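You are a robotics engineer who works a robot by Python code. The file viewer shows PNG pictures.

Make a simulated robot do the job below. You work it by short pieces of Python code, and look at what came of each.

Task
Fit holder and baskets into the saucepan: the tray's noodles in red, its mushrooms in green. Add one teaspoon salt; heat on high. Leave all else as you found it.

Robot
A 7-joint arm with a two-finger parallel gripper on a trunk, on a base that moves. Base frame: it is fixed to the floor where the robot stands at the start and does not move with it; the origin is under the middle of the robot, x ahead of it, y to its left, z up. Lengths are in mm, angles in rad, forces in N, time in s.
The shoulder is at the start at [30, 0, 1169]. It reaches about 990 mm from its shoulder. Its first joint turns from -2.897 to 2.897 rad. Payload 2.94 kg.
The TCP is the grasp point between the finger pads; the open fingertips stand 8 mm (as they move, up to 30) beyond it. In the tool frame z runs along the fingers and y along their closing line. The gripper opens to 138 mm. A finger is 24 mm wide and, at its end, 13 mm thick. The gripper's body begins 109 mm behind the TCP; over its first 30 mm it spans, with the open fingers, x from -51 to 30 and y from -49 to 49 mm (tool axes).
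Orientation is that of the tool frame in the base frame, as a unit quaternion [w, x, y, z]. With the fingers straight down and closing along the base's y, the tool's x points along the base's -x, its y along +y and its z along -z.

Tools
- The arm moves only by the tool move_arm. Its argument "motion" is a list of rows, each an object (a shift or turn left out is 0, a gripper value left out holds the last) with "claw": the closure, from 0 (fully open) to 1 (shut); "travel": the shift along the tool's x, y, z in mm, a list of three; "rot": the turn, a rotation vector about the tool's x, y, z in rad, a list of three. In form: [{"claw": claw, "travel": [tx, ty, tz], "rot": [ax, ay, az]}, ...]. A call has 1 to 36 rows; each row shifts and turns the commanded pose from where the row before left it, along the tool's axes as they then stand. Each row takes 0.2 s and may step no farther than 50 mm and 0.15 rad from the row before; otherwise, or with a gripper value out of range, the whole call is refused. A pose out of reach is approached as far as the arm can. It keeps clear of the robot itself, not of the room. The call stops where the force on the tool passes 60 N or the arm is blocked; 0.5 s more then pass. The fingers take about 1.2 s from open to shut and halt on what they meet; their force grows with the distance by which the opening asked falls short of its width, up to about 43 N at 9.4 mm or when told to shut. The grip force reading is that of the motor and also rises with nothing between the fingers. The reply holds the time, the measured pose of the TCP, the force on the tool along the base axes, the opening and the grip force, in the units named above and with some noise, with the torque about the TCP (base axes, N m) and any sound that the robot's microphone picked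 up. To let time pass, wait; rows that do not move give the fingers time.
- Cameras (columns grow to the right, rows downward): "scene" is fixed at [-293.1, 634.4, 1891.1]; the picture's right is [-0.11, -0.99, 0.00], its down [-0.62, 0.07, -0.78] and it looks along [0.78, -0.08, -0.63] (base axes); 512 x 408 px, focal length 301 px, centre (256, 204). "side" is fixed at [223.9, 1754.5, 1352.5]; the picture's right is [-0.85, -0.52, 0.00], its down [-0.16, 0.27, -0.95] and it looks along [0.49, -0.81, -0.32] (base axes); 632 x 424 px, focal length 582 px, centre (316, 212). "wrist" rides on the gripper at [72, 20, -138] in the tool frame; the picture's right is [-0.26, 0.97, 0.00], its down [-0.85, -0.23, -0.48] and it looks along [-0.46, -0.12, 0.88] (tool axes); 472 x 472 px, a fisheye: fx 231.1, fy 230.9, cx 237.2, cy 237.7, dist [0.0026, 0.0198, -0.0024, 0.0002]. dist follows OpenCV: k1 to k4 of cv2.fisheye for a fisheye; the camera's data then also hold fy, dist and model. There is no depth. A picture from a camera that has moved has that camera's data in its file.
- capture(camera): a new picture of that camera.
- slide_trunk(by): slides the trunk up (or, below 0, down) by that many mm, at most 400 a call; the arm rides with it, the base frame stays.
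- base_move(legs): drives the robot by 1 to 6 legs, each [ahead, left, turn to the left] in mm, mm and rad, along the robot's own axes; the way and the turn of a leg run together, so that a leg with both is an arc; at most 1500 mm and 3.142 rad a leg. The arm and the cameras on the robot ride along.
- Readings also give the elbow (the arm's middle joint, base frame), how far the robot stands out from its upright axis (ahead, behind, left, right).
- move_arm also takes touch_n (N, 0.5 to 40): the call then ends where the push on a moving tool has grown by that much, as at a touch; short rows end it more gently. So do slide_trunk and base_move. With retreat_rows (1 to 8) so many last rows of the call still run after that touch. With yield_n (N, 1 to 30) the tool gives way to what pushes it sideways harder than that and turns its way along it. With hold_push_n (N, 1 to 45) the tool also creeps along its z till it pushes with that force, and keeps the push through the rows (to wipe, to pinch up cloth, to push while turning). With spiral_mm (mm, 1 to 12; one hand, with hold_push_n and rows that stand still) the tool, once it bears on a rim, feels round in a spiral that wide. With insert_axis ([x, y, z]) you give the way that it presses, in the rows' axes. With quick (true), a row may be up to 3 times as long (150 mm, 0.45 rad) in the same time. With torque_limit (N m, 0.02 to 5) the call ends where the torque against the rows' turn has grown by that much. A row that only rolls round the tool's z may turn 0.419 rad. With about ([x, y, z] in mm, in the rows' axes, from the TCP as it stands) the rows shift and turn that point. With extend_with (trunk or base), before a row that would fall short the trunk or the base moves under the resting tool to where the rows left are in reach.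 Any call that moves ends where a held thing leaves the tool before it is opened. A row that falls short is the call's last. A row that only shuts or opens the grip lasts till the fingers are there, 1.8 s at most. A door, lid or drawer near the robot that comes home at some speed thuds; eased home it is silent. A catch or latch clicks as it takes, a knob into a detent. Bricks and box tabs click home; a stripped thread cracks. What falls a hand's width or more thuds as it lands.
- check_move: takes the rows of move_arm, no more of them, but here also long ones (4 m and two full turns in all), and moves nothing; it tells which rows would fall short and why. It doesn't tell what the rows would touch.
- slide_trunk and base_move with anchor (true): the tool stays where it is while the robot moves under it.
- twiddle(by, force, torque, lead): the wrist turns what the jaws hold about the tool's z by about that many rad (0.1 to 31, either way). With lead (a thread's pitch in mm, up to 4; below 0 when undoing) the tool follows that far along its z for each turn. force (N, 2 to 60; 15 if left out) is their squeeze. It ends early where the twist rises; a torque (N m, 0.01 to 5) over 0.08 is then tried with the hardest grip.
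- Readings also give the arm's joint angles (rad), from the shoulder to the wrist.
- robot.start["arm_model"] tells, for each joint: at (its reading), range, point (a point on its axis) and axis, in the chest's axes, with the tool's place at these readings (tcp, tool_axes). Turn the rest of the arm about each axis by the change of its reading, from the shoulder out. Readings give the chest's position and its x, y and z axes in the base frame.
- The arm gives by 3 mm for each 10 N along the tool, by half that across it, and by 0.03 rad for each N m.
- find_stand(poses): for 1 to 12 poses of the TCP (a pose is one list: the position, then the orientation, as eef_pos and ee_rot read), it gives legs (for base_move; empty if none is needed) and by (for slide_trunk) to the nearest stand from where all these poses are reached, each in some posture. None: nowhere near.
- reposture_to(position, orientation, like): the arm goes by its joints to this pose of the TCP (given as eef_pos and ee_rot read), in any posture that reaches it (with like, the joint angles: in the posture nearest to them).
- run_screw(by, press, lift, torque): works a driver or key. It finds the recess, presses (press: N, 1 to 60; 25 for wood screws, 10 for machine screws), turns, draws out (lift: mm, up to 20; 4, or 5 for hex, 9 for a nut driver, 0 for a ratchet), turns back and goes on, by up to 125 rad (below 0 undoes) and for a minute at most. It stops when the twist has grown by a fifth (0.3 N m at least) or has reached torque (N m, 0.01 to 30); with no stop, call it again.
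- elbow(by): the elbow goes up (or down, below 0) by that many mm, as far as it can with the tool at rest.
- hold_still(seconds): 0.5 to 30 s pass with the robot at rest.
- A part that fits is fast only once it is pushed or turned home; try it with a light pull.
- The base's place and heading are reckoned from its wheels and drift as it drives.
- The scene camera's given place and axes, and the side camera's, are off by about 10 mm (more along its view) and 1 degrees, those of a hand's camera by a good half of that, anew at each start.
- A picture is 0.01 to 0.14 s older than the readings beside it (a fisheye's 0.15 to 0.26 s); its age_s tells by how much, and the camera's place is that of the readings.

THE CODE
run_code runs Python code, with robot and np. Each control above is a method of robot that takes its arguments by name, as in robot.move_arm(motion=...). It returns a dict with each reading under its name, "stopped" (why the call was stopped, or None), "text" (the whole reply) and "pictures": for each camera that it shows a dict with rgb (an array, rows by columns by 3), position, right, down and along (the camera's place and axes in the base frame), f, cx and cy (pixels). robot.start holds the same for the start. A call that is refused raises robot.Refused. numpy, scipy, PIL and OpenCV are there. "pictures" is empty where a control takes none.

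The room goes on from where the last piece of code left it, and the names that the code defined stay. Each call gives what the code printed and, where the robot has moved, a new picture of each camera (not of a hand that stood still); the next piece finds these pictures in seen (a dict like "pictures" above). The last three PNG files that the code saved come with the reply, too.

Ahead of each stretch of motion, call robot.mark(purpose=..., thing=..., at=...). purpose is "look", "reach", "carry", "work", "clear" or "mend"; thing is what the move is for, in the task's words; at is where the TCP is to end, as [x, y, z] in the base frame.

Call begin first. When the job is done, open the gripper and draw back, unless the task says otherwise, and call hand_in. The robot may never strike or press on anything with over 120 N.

Request:
begin()

```text
The code runs in /workdir/runs/start0.
clock: 0.0
eef_pos: [413.2, -204.7, 1098.0]
ee_rot: [0.0, 0.0, 1.0, 0.0]
force: [0.6, -0.4, 1.0]
moment: [0.01, 0.01, 0.0]
width: 137.8
grasp_force: 0.0
joint angles: [0.487, 0.227, -0.003, 1.861, 0.0, 1.054, -0.49]
elbow: [131.7, -57.1, 1511.3]
trunk travel left (down, up): [-390.0, 64.0]
robot x, y, heading: [1.1, -1.9, -0.001]
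stands out: [465.0, 283.0, 283.0, 298.0]
chest position: [0.3, -0.1, 1169.7]
chest axes: [[1.0, 0.0, 0.0], [0.0, 1.0, 0.0], [0.0, 0.0, 1.0]]
at 0 s; pictures: scene, wrist, side
```

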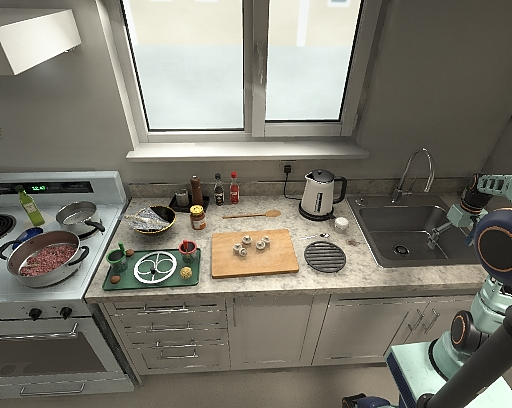

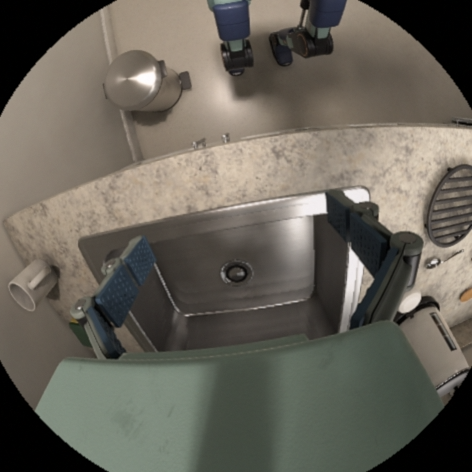

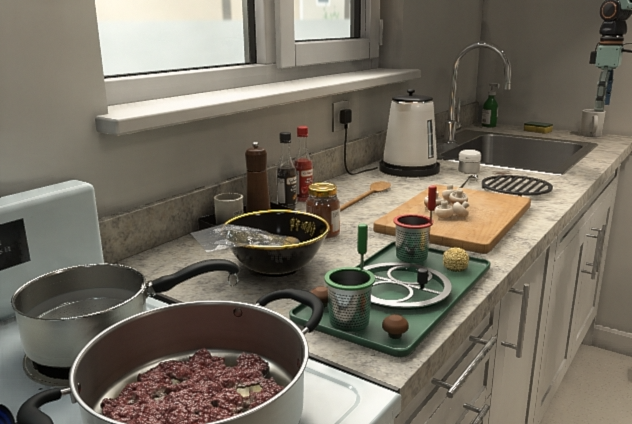

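```python
from PIL import Image
import cv2, json
st=robot.start
print(st.keys())
print(st['text'])
print(st['arm_model'])
for k,v in st['pictures'].items():
    print(k,{a:(b if a!='rgb' else b.shape) for a,b in v.items()})
def crop(p,x0,y0,x1,y1,s,name):
    im=Image.fromarray(p['rgb'] if isinstance(p,dict) else p).crop((x0,y0,x1,y1)).resize((int((x1-x0)*s),int((y1-y0)*s)),Image.BICUBIC)
    im.save(name)
P=st['pictures']
crop(P['scene'],0,160,200,330,6,'a.png')
crop(P['scene'],170,150,380,300,6,'b.png')
crop(P['side'],270,130,570,370,4,'c.png')
```

```text
dict_keys(['stopped', 'text', 'clock', 'eef_pos', 'ee_rot', 'force', 'moment', 'width', 'grasp_force', 'joint angles', 'elbow', 'trunk travel left (down, up)', 'robot x, y, heading', 'stands out', 'chest position', 'chest axes', 'pictures', 'arm_model'])
clock: 0.0
eef_pos: [413.2, -204.7, 1098.0]
ee_rot: [0.0, 0.0, 1.0, 0.0]
force: [0.6, -0.4, 1.0]
moment: [0.01, 0.01, 0.0]
width: 137.8
grasp_force: 0.0
joint angles: [0.487, 0.227, -0.003, 1.861, 0.0, 1.054, -0.49]
elbow: [131.7, -57.1, 1511.3]
trunk travel left (down, up): [-390.0, 64.0]
robot x, y, heading: [1.1, -1.9, -0.001]
stands out: [465.0, 283.0, 283.0, 298.0]
chest position: [0.3, -0.1, 1169.7]
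chest axes: [[1.0, 0.0, 0.0], [0.0, 1.0, 0.0], [0.0, 0.0, 1.0]]
{'at': [0.48747, 0.22707, -0.00279, 1.86122, 0.00052, 1.05331, -0.49061], 'range': [[-2.86234, 2.86234], [-1.46608, 2.05949], [-2.56563, 2.56563], [0.03491, 2.56563], [-2.86234, 2.86234], [-2.00713, 2.00713], [-3.00197, 3.00197]], 'point': [[30.0, 0.0, -140.0], [30.0, 0.0, 0.0], [51.5, -11.4, 105.2], [131.0, -53.7, 343.1], [231.8, -107.5, 317.4], [414.2, -204.9, 199.7], [414.2, -204.9, 129.7]], 'axis': [[0.0, 0.0, -1.0], [0.4685, 0.8835, 0.0], [0.1989, -0.1055, 0.9743], [0.4709, 0.8822, -0.0006], [0.7666, -0.4095, -0.4947], [0.4711, 0.8821, -0.0002], [0.0, -0.0001, -1.0]], 'slides': [False, False, False, False, False, False, False], 'tcp': [414.2, -205.0, -72.3], 'tool_axes': [[-1.0, -0.0001, 0.0], [-0.0001, 1.0, -0.0001], [0.0, -0.0001, -1.0]]}
scene {'position': array([-293.1,  634.4, 1891.1]), 'right': array([-0.1056, -0.9944,  0.    ]), 'down': array([-0.623 ,  0.0662, -0.7794]), 'along': array([ 0.7751, -0.0823, -0.6265]), 'f': 301.2, 'cx': 256.0, 'cy': 204.0, 'age_s': 0.031, 'rgb': (408, 512, 3)}
wrist {'position': array([ 340.8, -183.3, 1235. ]), 'right': array([ 0.2599,  0.9657, -0.0011]), 'down': array([ 0.849 , -0.228 ,  0.4767]), 'along': array([ 0.4602, -0.1248, -0.879 ]), 'f': 231.1, 'cx': 237.2, 'cy': 237.7, 'fy': 230.9, 'dist': array([ 0.0026,  0.0198, -0.0024,  0.0002]), 'model': 'fisheye', 'age_s': 0.158, 'rgb': (472, 472, 3)}
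side {'position': array([ 223.9, 1754.5, 1352.5]), 'right': array([-0.8545, -0.5195,  0.    ]), 'down': array([-0.1646,  0.2708, -0.9485]), 'along': array([ 0.4927, -0.8104, -0.3169]), 'f': 582.5, 'cx': 316.0, 'cy': 212.0, 'age_s': 0.039, 'rgb': (424, 632, 3)}
at 0 s; pictures: a.png, b.png, c.png
```

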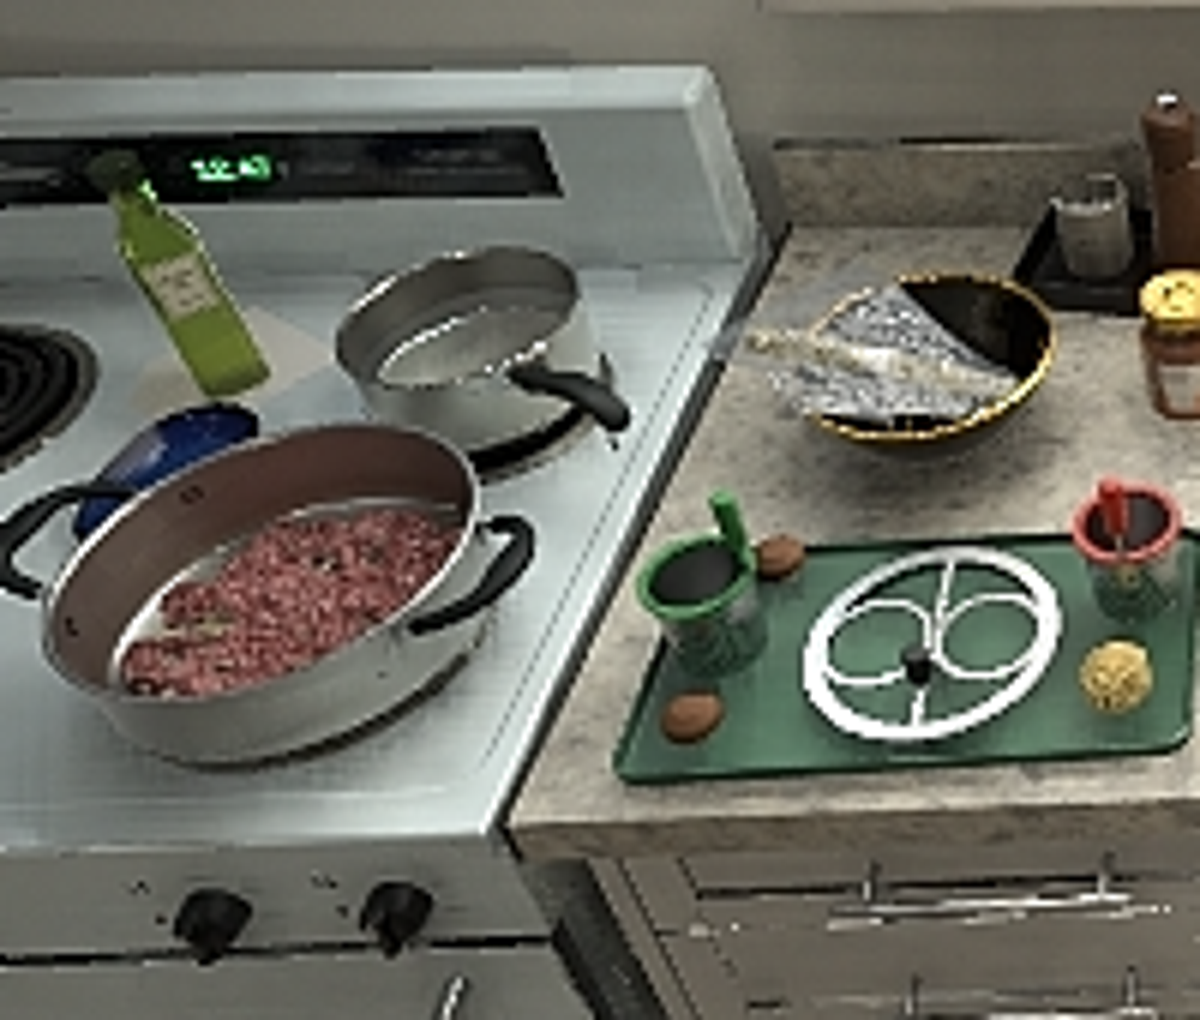

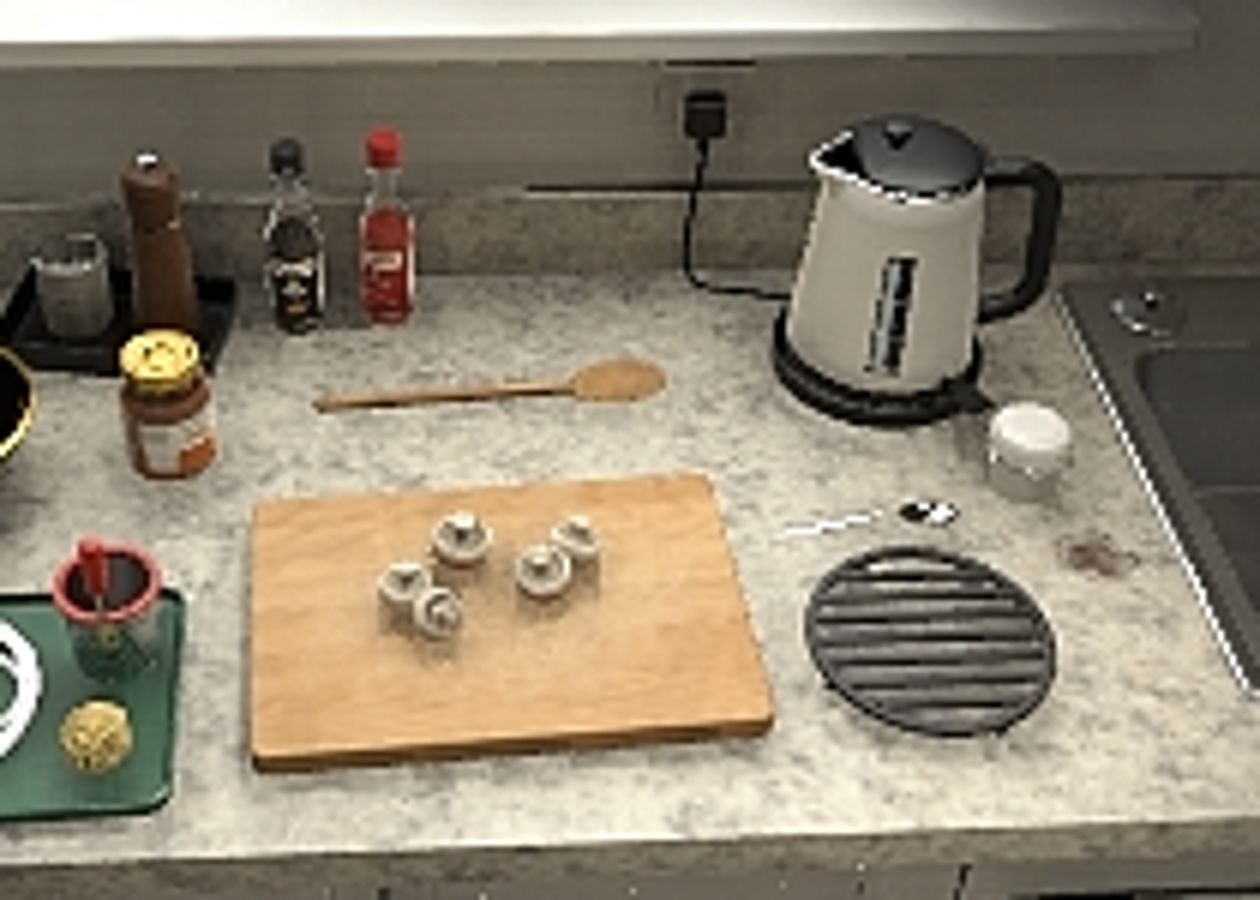

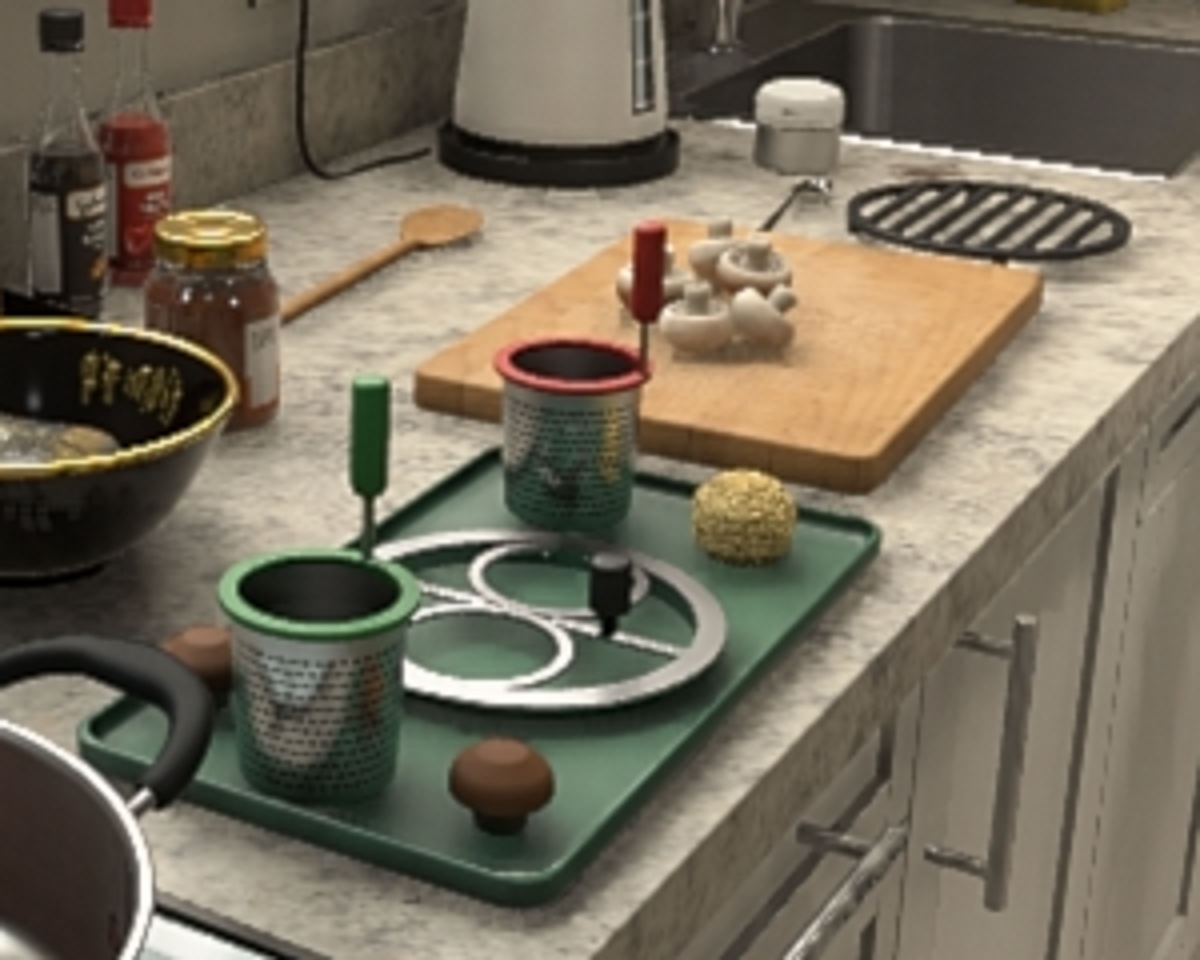

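```python
def avgcap(cam,n=8):
    acc=None
    for i in range(n):
        r=robot.capture(camera=cam)
        p=r['pictures'][cam]
        a=p['rgb'].astype(float)
        acc=a if acc is None else acc+a
    p=dict(p); p['rgb']=np.clip(acc/n+0.5,0,255).astype(np.uint8)
    return p,r
S0,r=avgcap('scene'); D0,r=avgcap('side'); W0,r=avgcap('wrist',4)
print(r['text'])
crop(D0,430,130,530,210,10,'a.png')
crop(D0,180,130,350,270,7,'b.png')
crop(W0,380,220,472,340,9,'c.png')
```

```text
taken
at 0 s; pictures: a.png, b.png, c.png
```

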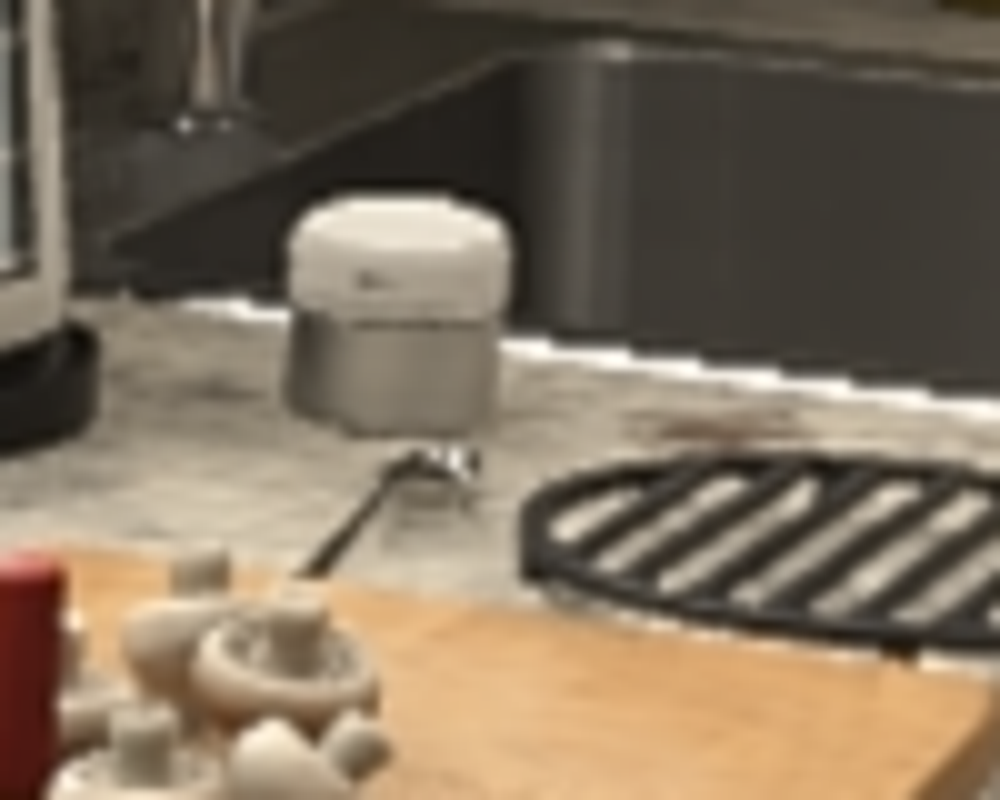

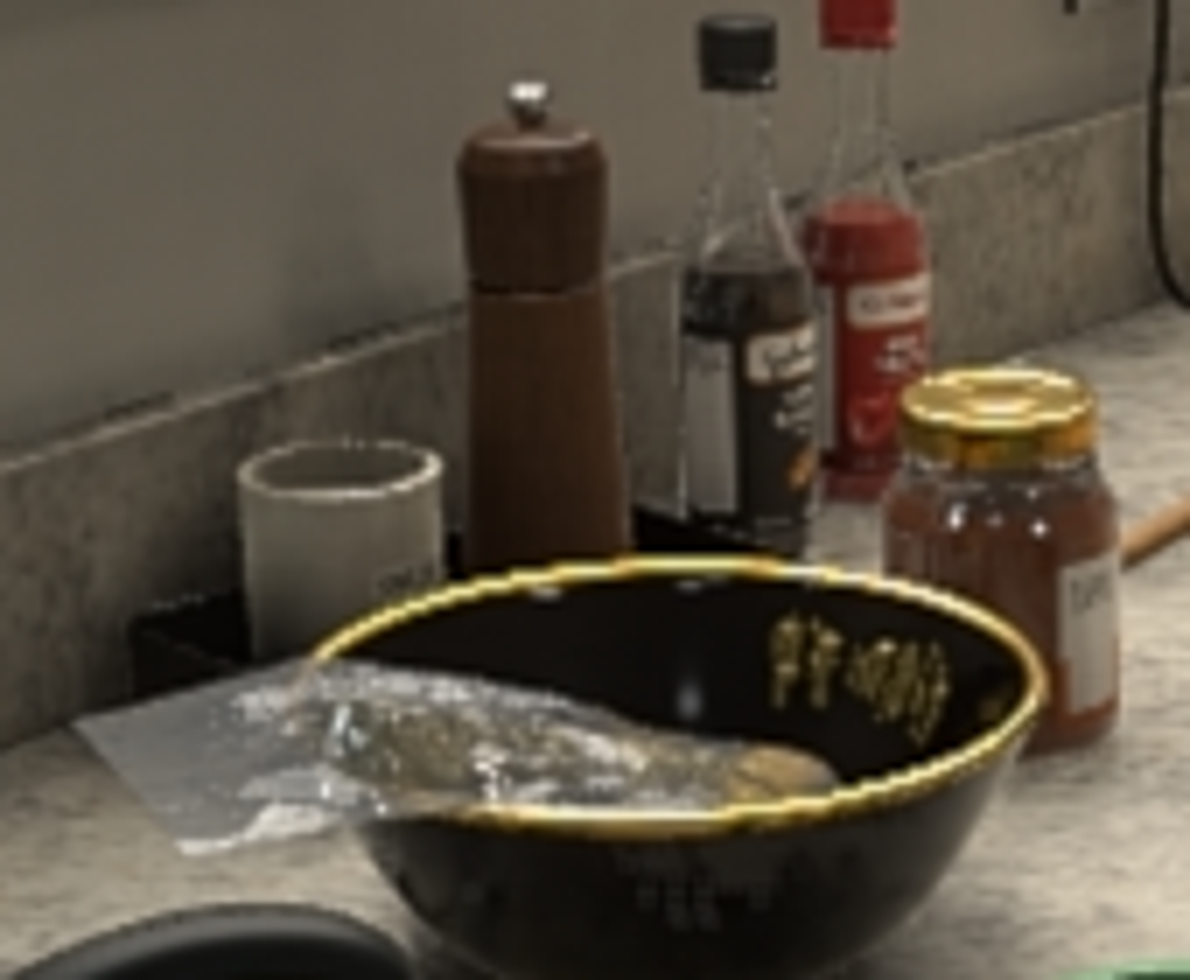

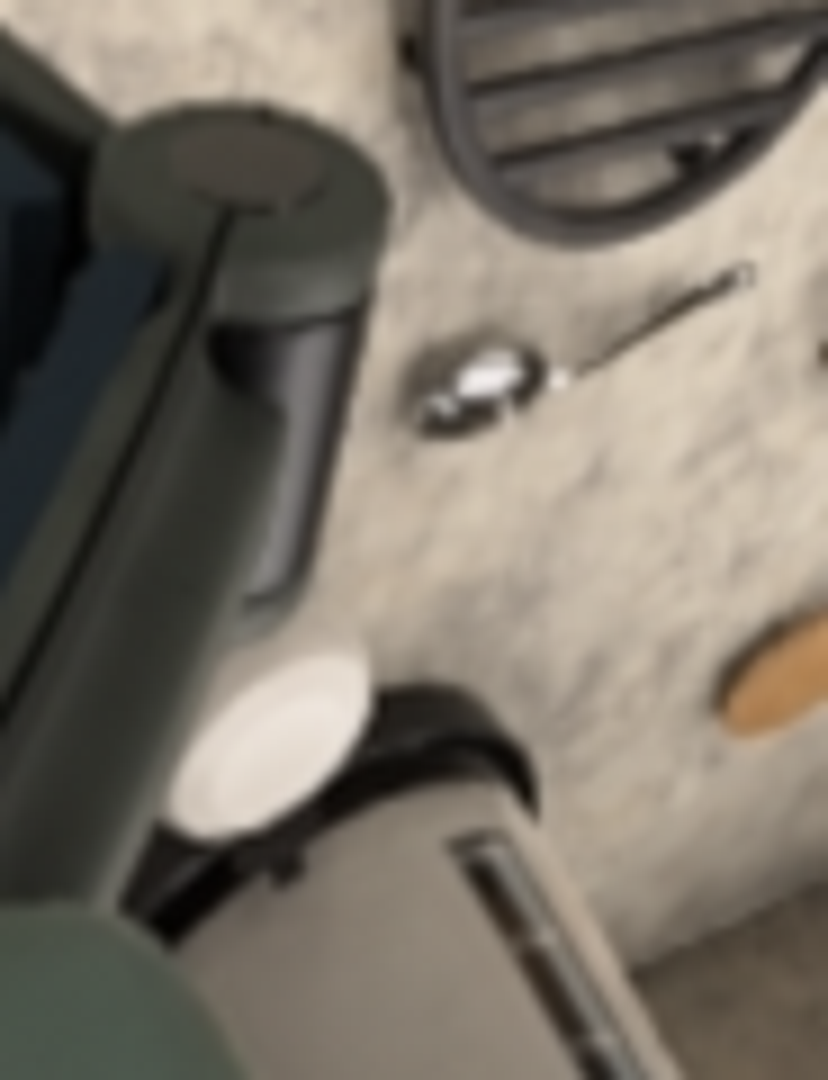

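```python
from scipy.spatial.transform import Rotation as Rot
from scipy.optimize import least_squares
from PIL import ImageDraw
np.set_printoptions(precision=1,suppress=True,linewidth=160)
def ray(p,u,v):
    if p.get('model')=='fisheye':
        K=np.array([[p['f'],0,p['cx']],[0,p['fy'],p['cy']],[0,0,1.]])
        xd=(u-p['cx'])/p['f']; yd=(v-p['cy'])/p['fy']; td=np.hypot(xd,yd); k=p['dist']; t=td
        for _ in range(20):
            t=t-(t*(1+k[0]*t**2+k[1]*t**4+k[2]*t**6+k[3]*t**8)-td)/(1+3*k[0]*t**2+5*k[1]*t**4+7*k[2]*t**6+9*k[3]*t**8)
        s=np.sin(t)/max(td,1e-9); c=np.array([xd*s,yd*s,np.cos(t)])
    else:
        c=np.array([(u-p['cx'])/p['f'],(v-p['cy'])/p['f'],1.])
    d=c[0]*np.array(p['right'])+c[1]*np.array(p['down'])+c[2]*np.array(p['along'])
    return np.array(p['position'],float),d/np.linalg.norm(d)
def proj(p,X):
    X=np.asarray(X,float); d=X-p['position']
    x=d@p['right'];y=d@p['down'];z=d@p['along']
    if p.get('model')=='fisheye':
        r=np.hypot(x,y); t=np.arctan2(r,z);k=p['dist']
        td=t*(1+k[0]*t**2+k[1]*t**4+k[2]*t**6+k[3]*t**8)
        return np.stack([p['cx']+p['f']*td*x/np.maximum(r,1e-9),p['cy']+p['fy']*td*y/np.maximum(r,1e-9)],-1)
    return np.stack([p['cx']+p['f']*x/z,p['cy']+p['f']*y/z],-1)
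def onz(p,u,v,z):
    o,d=ray(p,u,v); return o+d*(z-o[2])/d[2]
def tri(*obs):
    A=np.zeros((3,3));b=np.zeros(3);R=[]
    for p,u,v in obs:
        o,d=ray(p,u,v);M=np.eye(3)-np.outer(d,d);A+=M;b+=M@o;R.append((o,M))
    X=np.linalg.solve(A,b)
    return X,np.array([np.linalg.norm(M@(X-o)) for o,M in R])
def gcrop(p,x0,y0,x1,y1,s,name,step=10,pts=None,gain=1.0,gamma=1.0,lines=None):
    a=p['rgb'] if isinstance(p,dict) else p
    a=np.clip(255*(gain*a/255.)**gamma,0,255).astype(np.uint8)
    im=Image.fromarray(a).crop((x0,y0,x1,y1)).resize((int((x1-x0)*s),int((y1-y0)*s)),Image.BICUBIC)
    d=ImageDraw.Draw(im)
    f=lambda u,v:((u+0.5-x0)*s,(v+0.5-y0)*s)
    if step:
        for u in range((x0//step+1)*step,x1,step):
            d.text((f(u,0)[0]-8,0),str(u),fill=(255,255,0))
            for v in range((y0//step+1)*step,y1,step):
                X,Y=f(u,v); d.line([X-2,Y,X+2,Y],fill=(0,255,255)); d.line([X,Y-2,X,Y+2],fill=(0,255,255))
        for v in range((y0//step+1)*step,y1,step): d.text((0,f(0,v)[1]-5),str(v),fill=(255,255,0))
    if pts is not None:
        for u,v in np.asarray(pts).reshape(-1,2):
            X,Y=f(u,v); d.ellipse([X-1.5,Y-1.5,X+1.5,Y+1.5],fill=(255,0,255))
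    im.save(name)
gcrop(S0,95,232,210,297,11,'a.png')
gcrop(D0,280,175,500,365,6,'b.png')
gcrop(D0,0,240,260,400,5,'c.png')
```

```text
at 0 s; pictures: a.png, b.png, c.png
```

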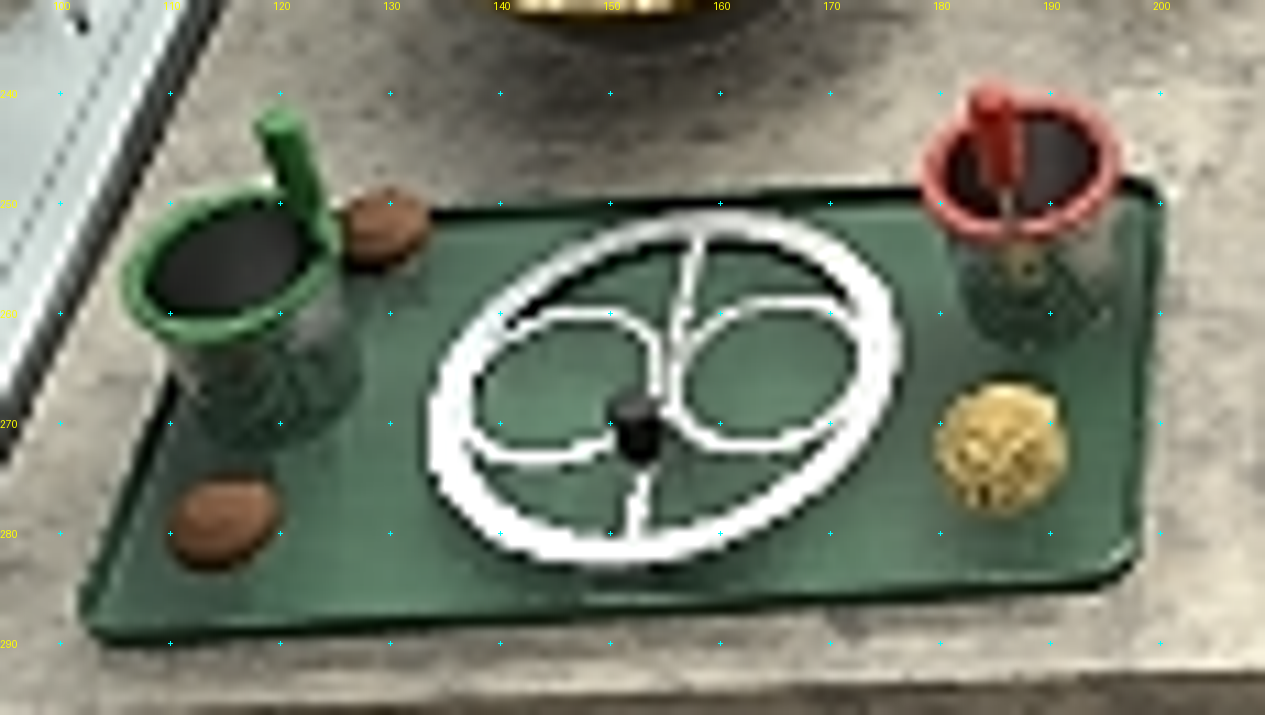

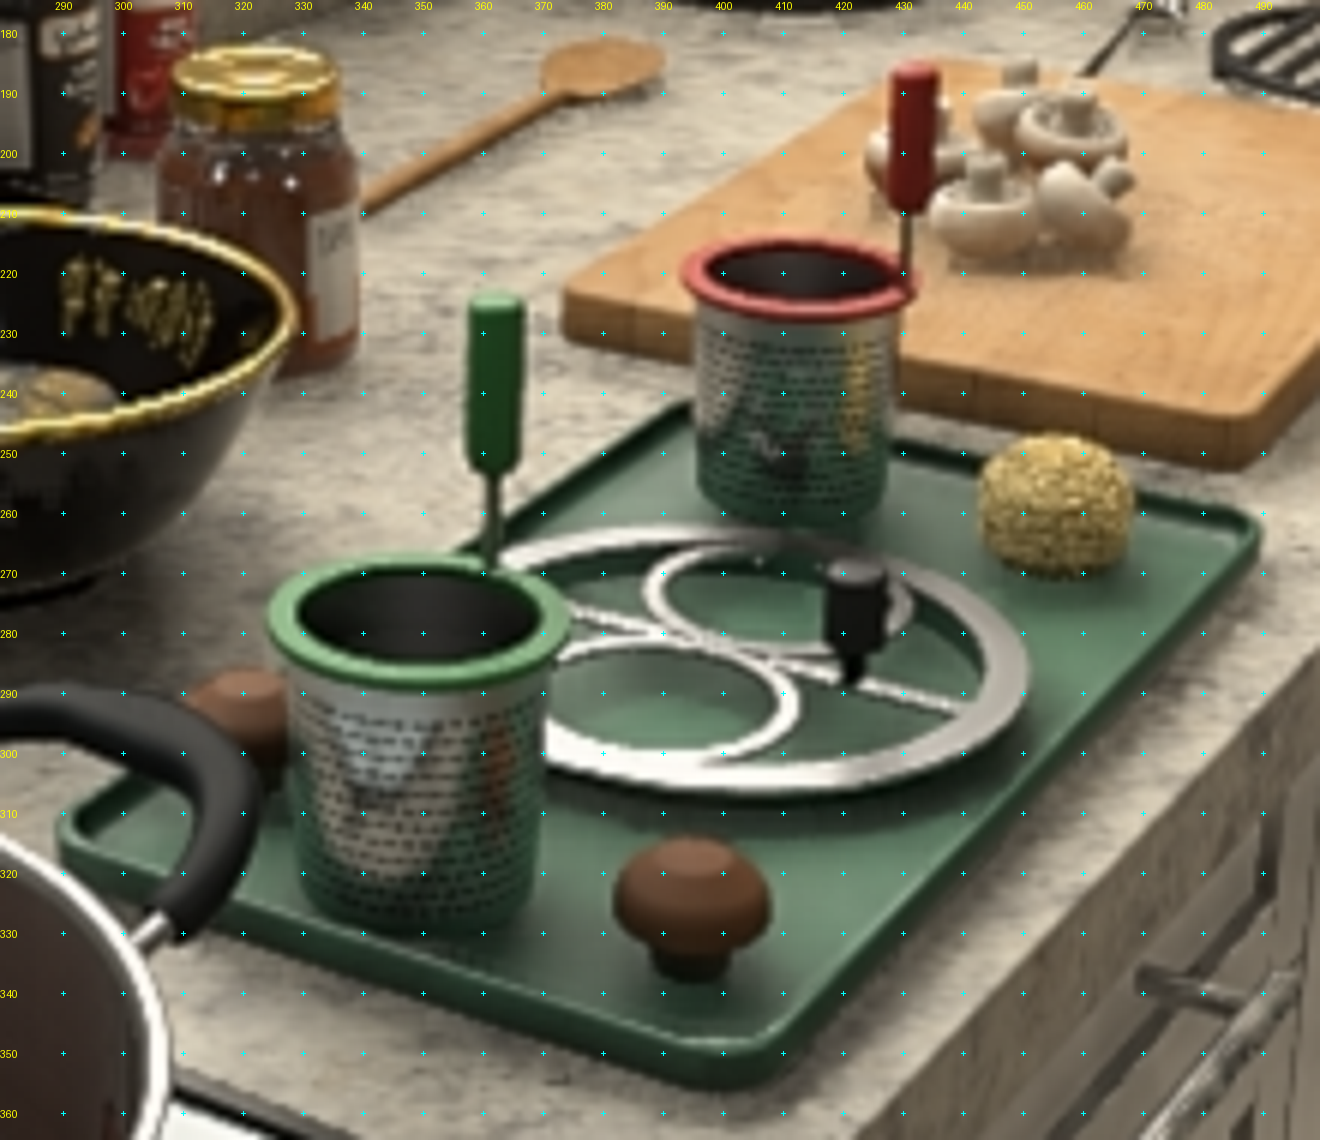

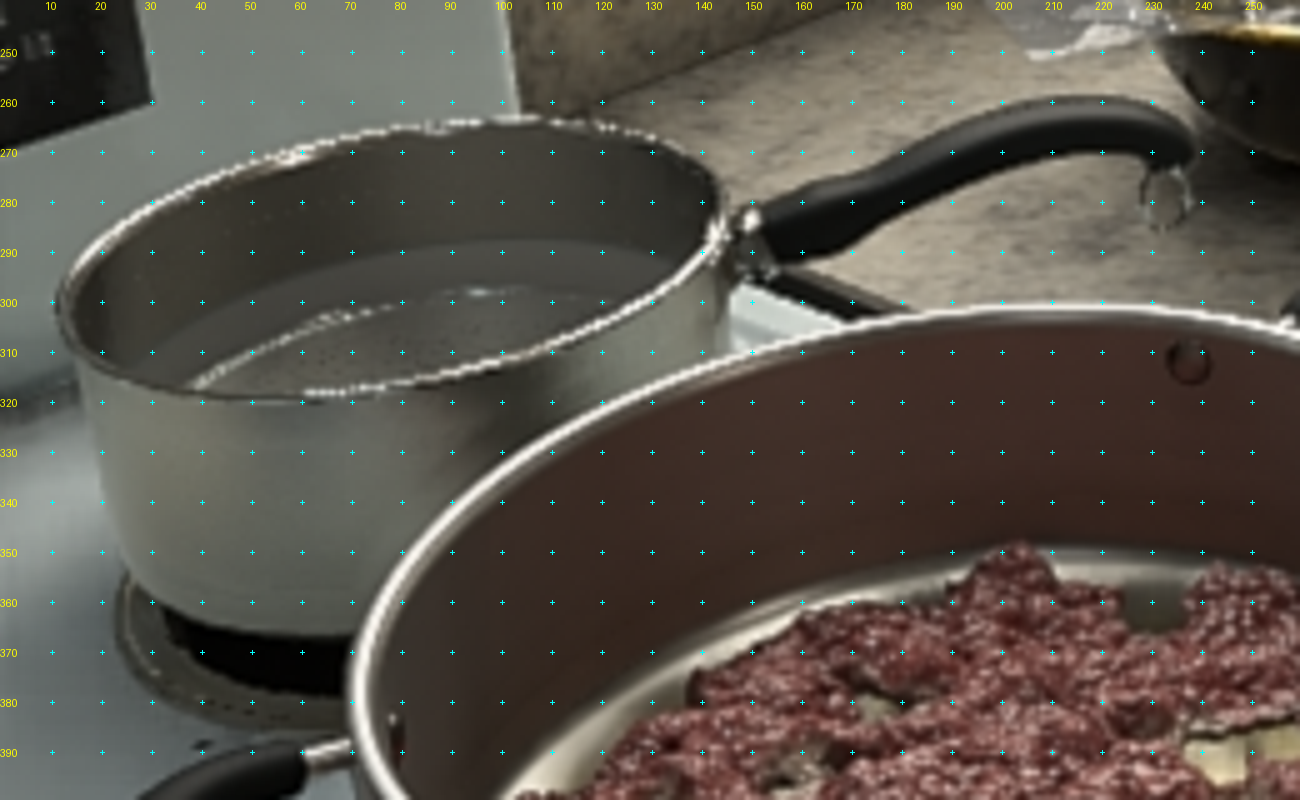

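```python
pairs={'gtop':((119.8,242.8),(362.3,224)),'rtop':((184.6,240.5),(432,185.7)),'knob':((152.2,268.9),(422.3,269.8)),
'grim':((115.6,255.5),(349.3,277.3)),'rrim':((187.2,246.8),(412.8,220.3)),'m1':((114.8,278.6),(394.8,324.5)),'nest':((185.5,272.3),(455.5,258.5)),
'm2':((129.3,252.5),(321.5,294.5)),'hc':((155.2,266.4),(397,282.5)),'jarlid':((196.3,209),(322.2,185.3)),'mill':((194,176.5),(255,143.5)),
'redcap':((233.4,173),(302,127.5)),'timer':((341.2,221),(469.6,151.5)),'salt':((181.2,192),(228.2,196.3)),'spoonbowl':((324,235),(472.5,176.5)),'kettleknob':((319.2,171.7),(411.5,91)),
'pan':((76,212.3),(78,289))}
for k,(a,b) in pairs.items(): print(k,*tri((S0,*a),(D0,*b)))
gcrop(S0,40,190,120,250,15,'a.png')
gcrop(S0,160,170,250,235,13,'b.png')
gcrop(S0,290,210,360,260,16,'c.png')
```

```text
gtop [ 560.6 1063.4 1070.2] [10.6 10.6]
rtop [ 548.9  820.7 1068.6] [10.8 10.8]
knob [506.8 954.9 970.7] [11.6 11.6]
grim [ 561.3 1097.7 1002. ] [10.5 10.5]
rrim [ 580.   822.5 1000.4] [10.4 10.4]
m1 [ 490.3 1097.   949.1] [10. 10.]
nest [494.1 829.7 947.9] [10.8 10.8]
m2 [ 621.7 1072.1  949.2] [10.1 10.1]
hc [546.9 956.3 938.8] [12.5 12.5]
jarlid [ 786.   793.8 1027.1] [11.1 11.1]
mill [ 943.6  803.9 1097.4] [9.2 9.2]
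redcap [ 949.1  614.8 1101. ] [9.3 9.3]
timer [685.4 143.2 983.4] [11.8 11.8]
salt [ 957.7  880.1 1000.9] [9.3 9.3]
spoonbowl [648.8 226.4 936.2] [9.6 9.6]
kettleknob [ 839.   226.1 1152.6] [9.5 9.5]
pan [ 829.  1334.9 1016.4] [8.7 8.7]
at 0 s; pictures: a.png, b.png, c.png
```

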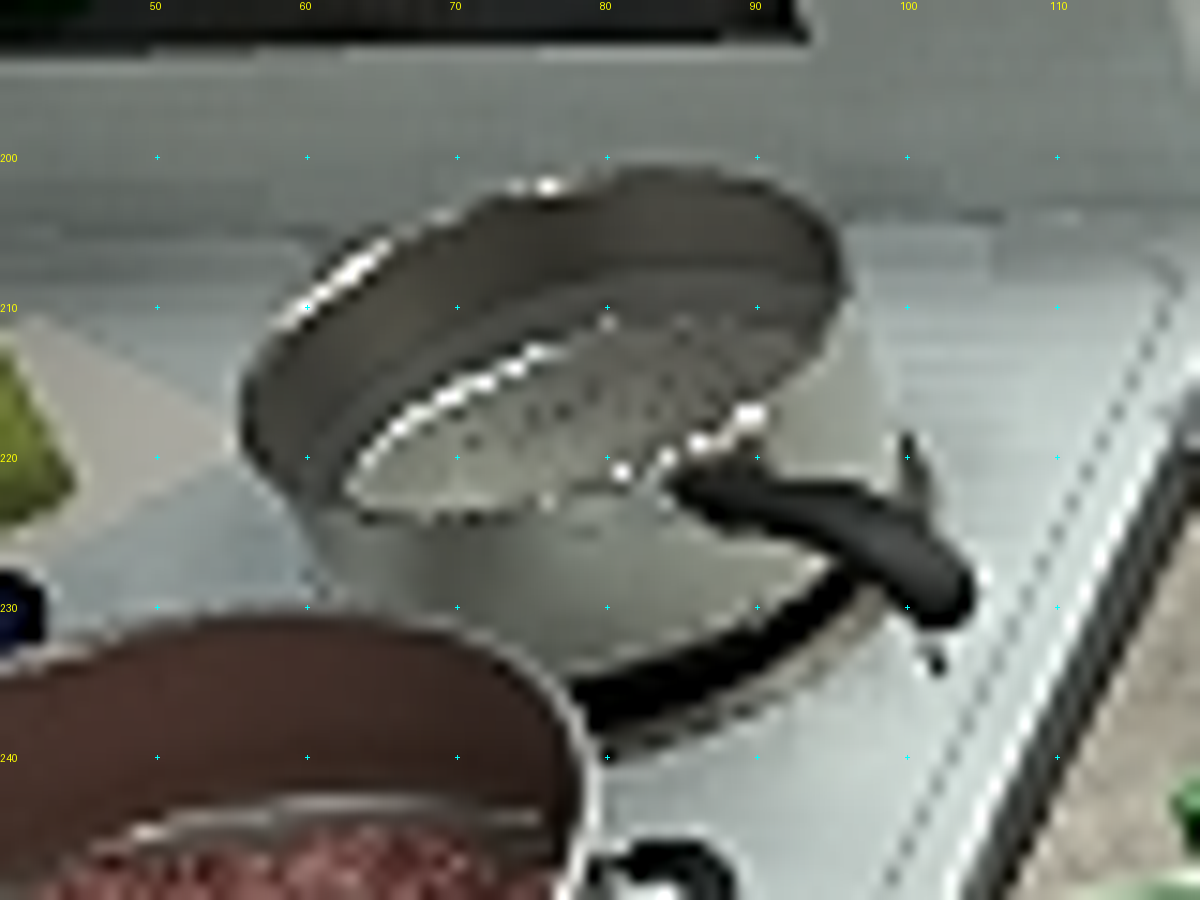

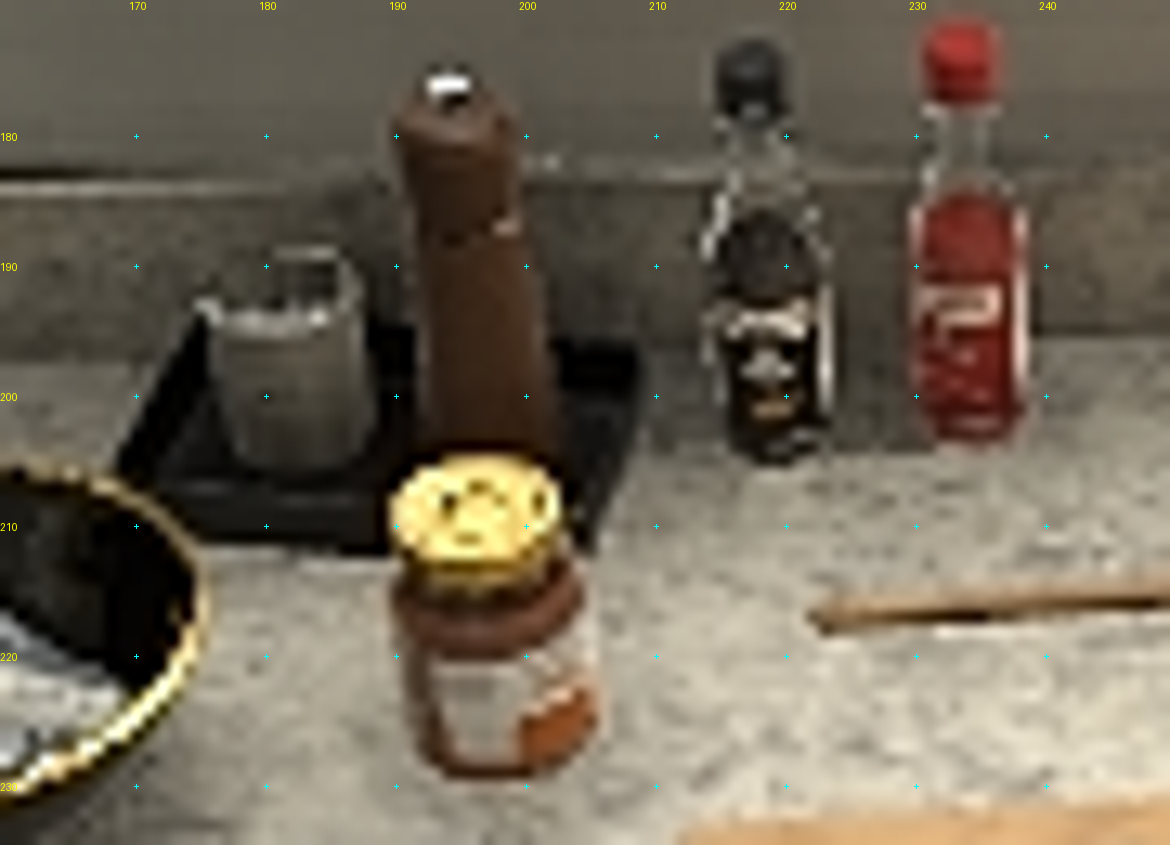

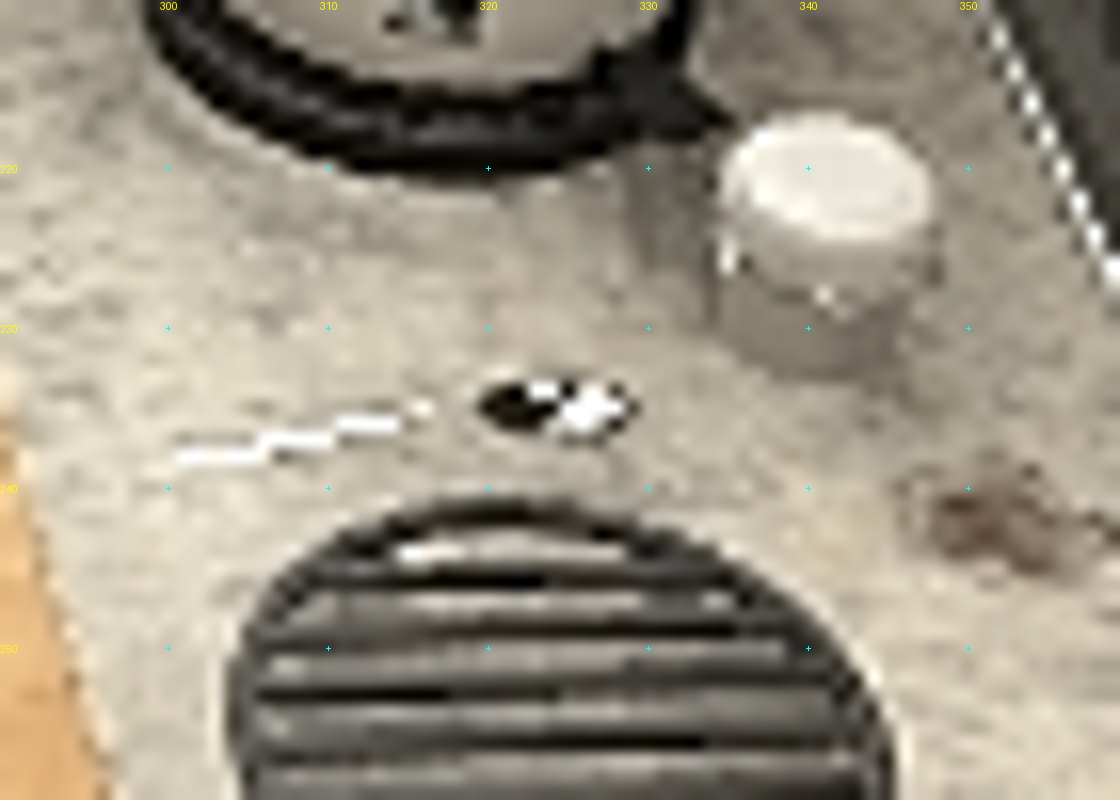

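```python
gcrop(S0,330,160,512,408,5,'a.png')
gcrop(S0,0,270,240,408,6,'b.png')
gcrop(W0,0,0,472,472,2.6,'c.png',step=20)
```

```text
at 0 s; pictures: a.png, b.png, c.png
```

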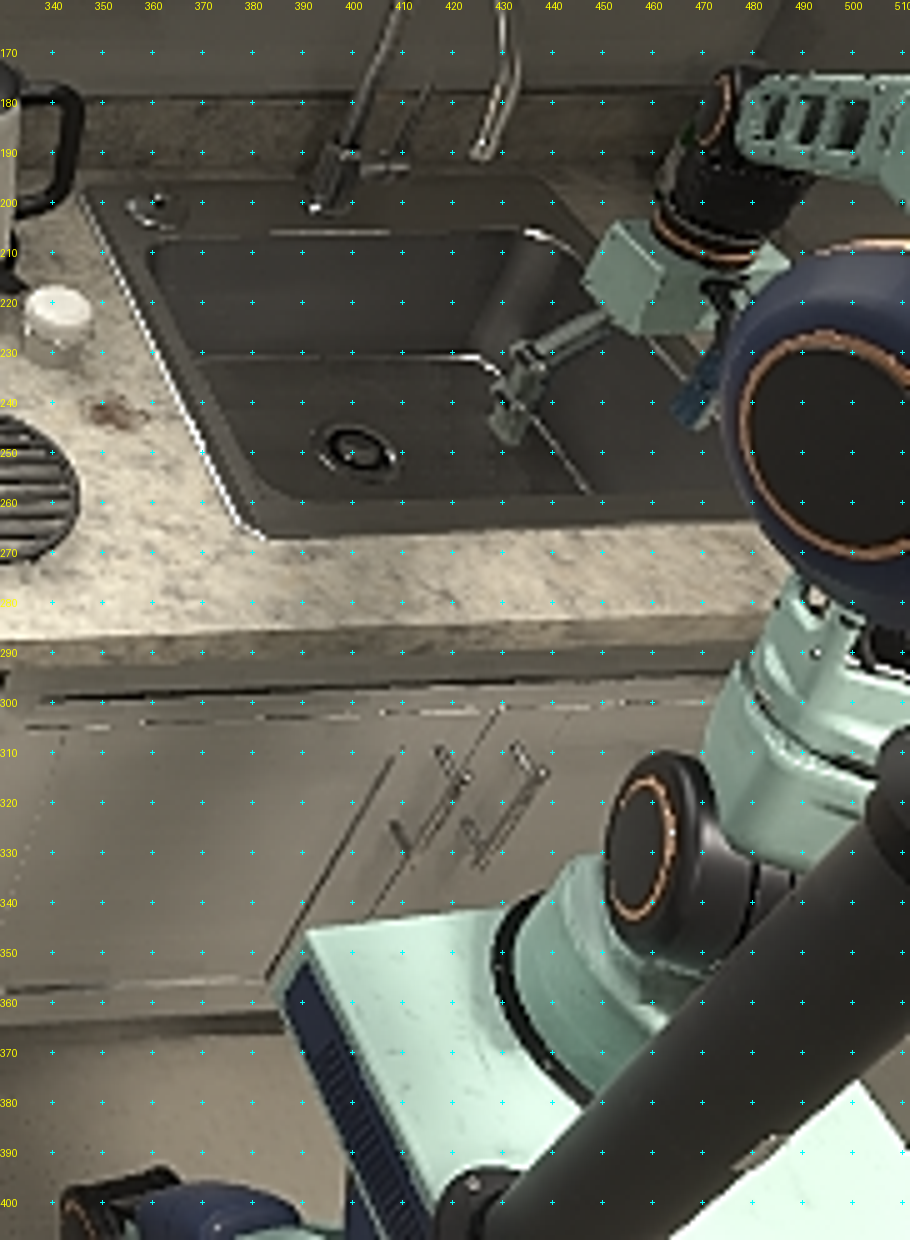

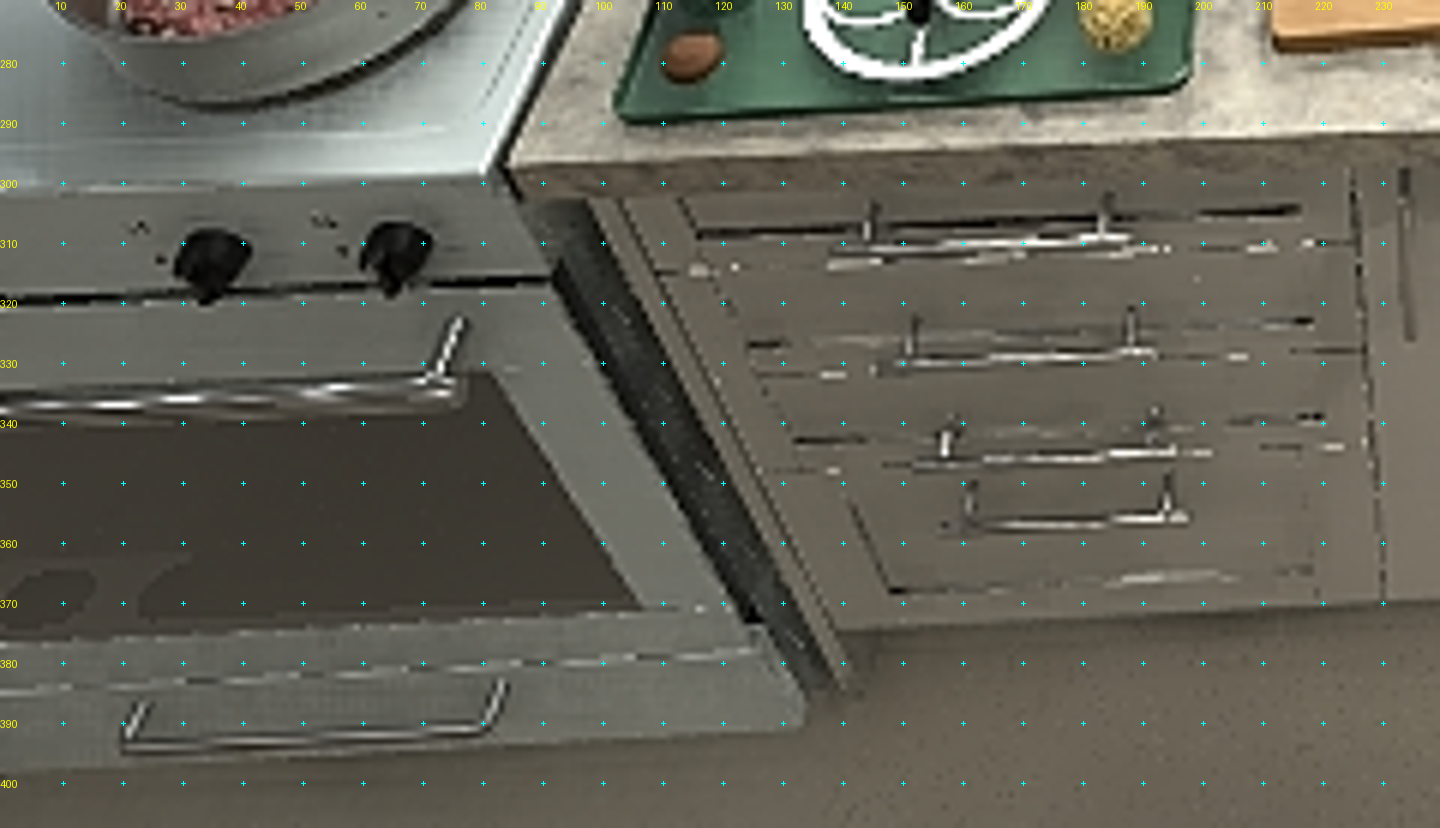

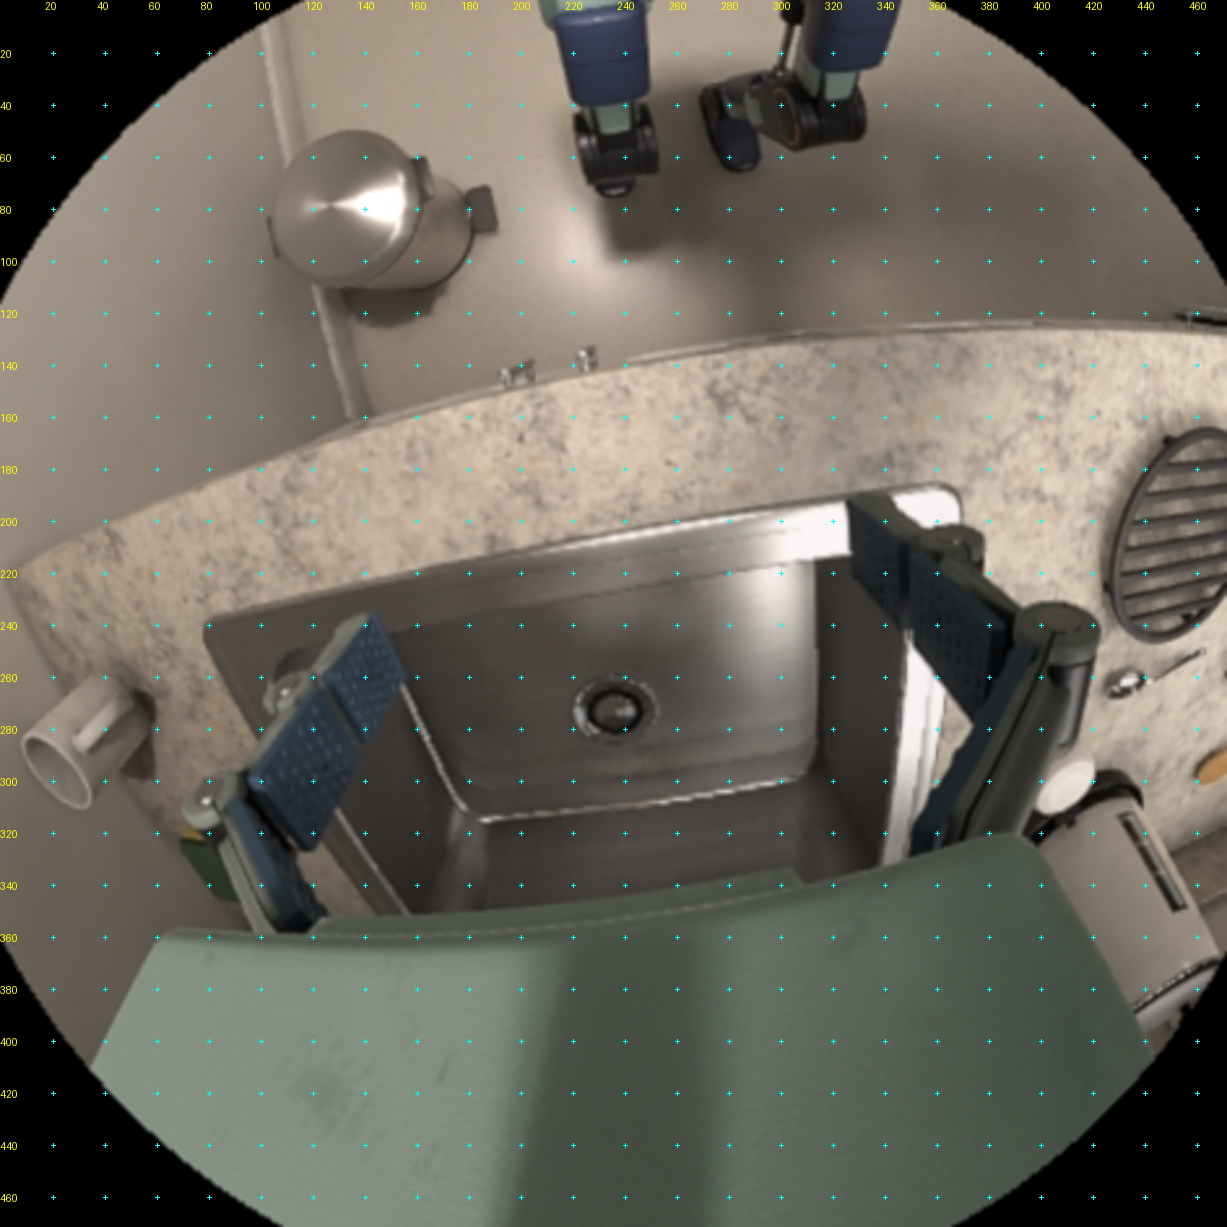

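```python
gcrop(S0,340,170,512,300,8,'a.png')
gcrop(D0,420,0,632,220,6,'b.png')
gcrop(D0,80,50,440,150,4,'c.png')
```

```text
at 0 s; pictures: a.png, b.png, c.png
```

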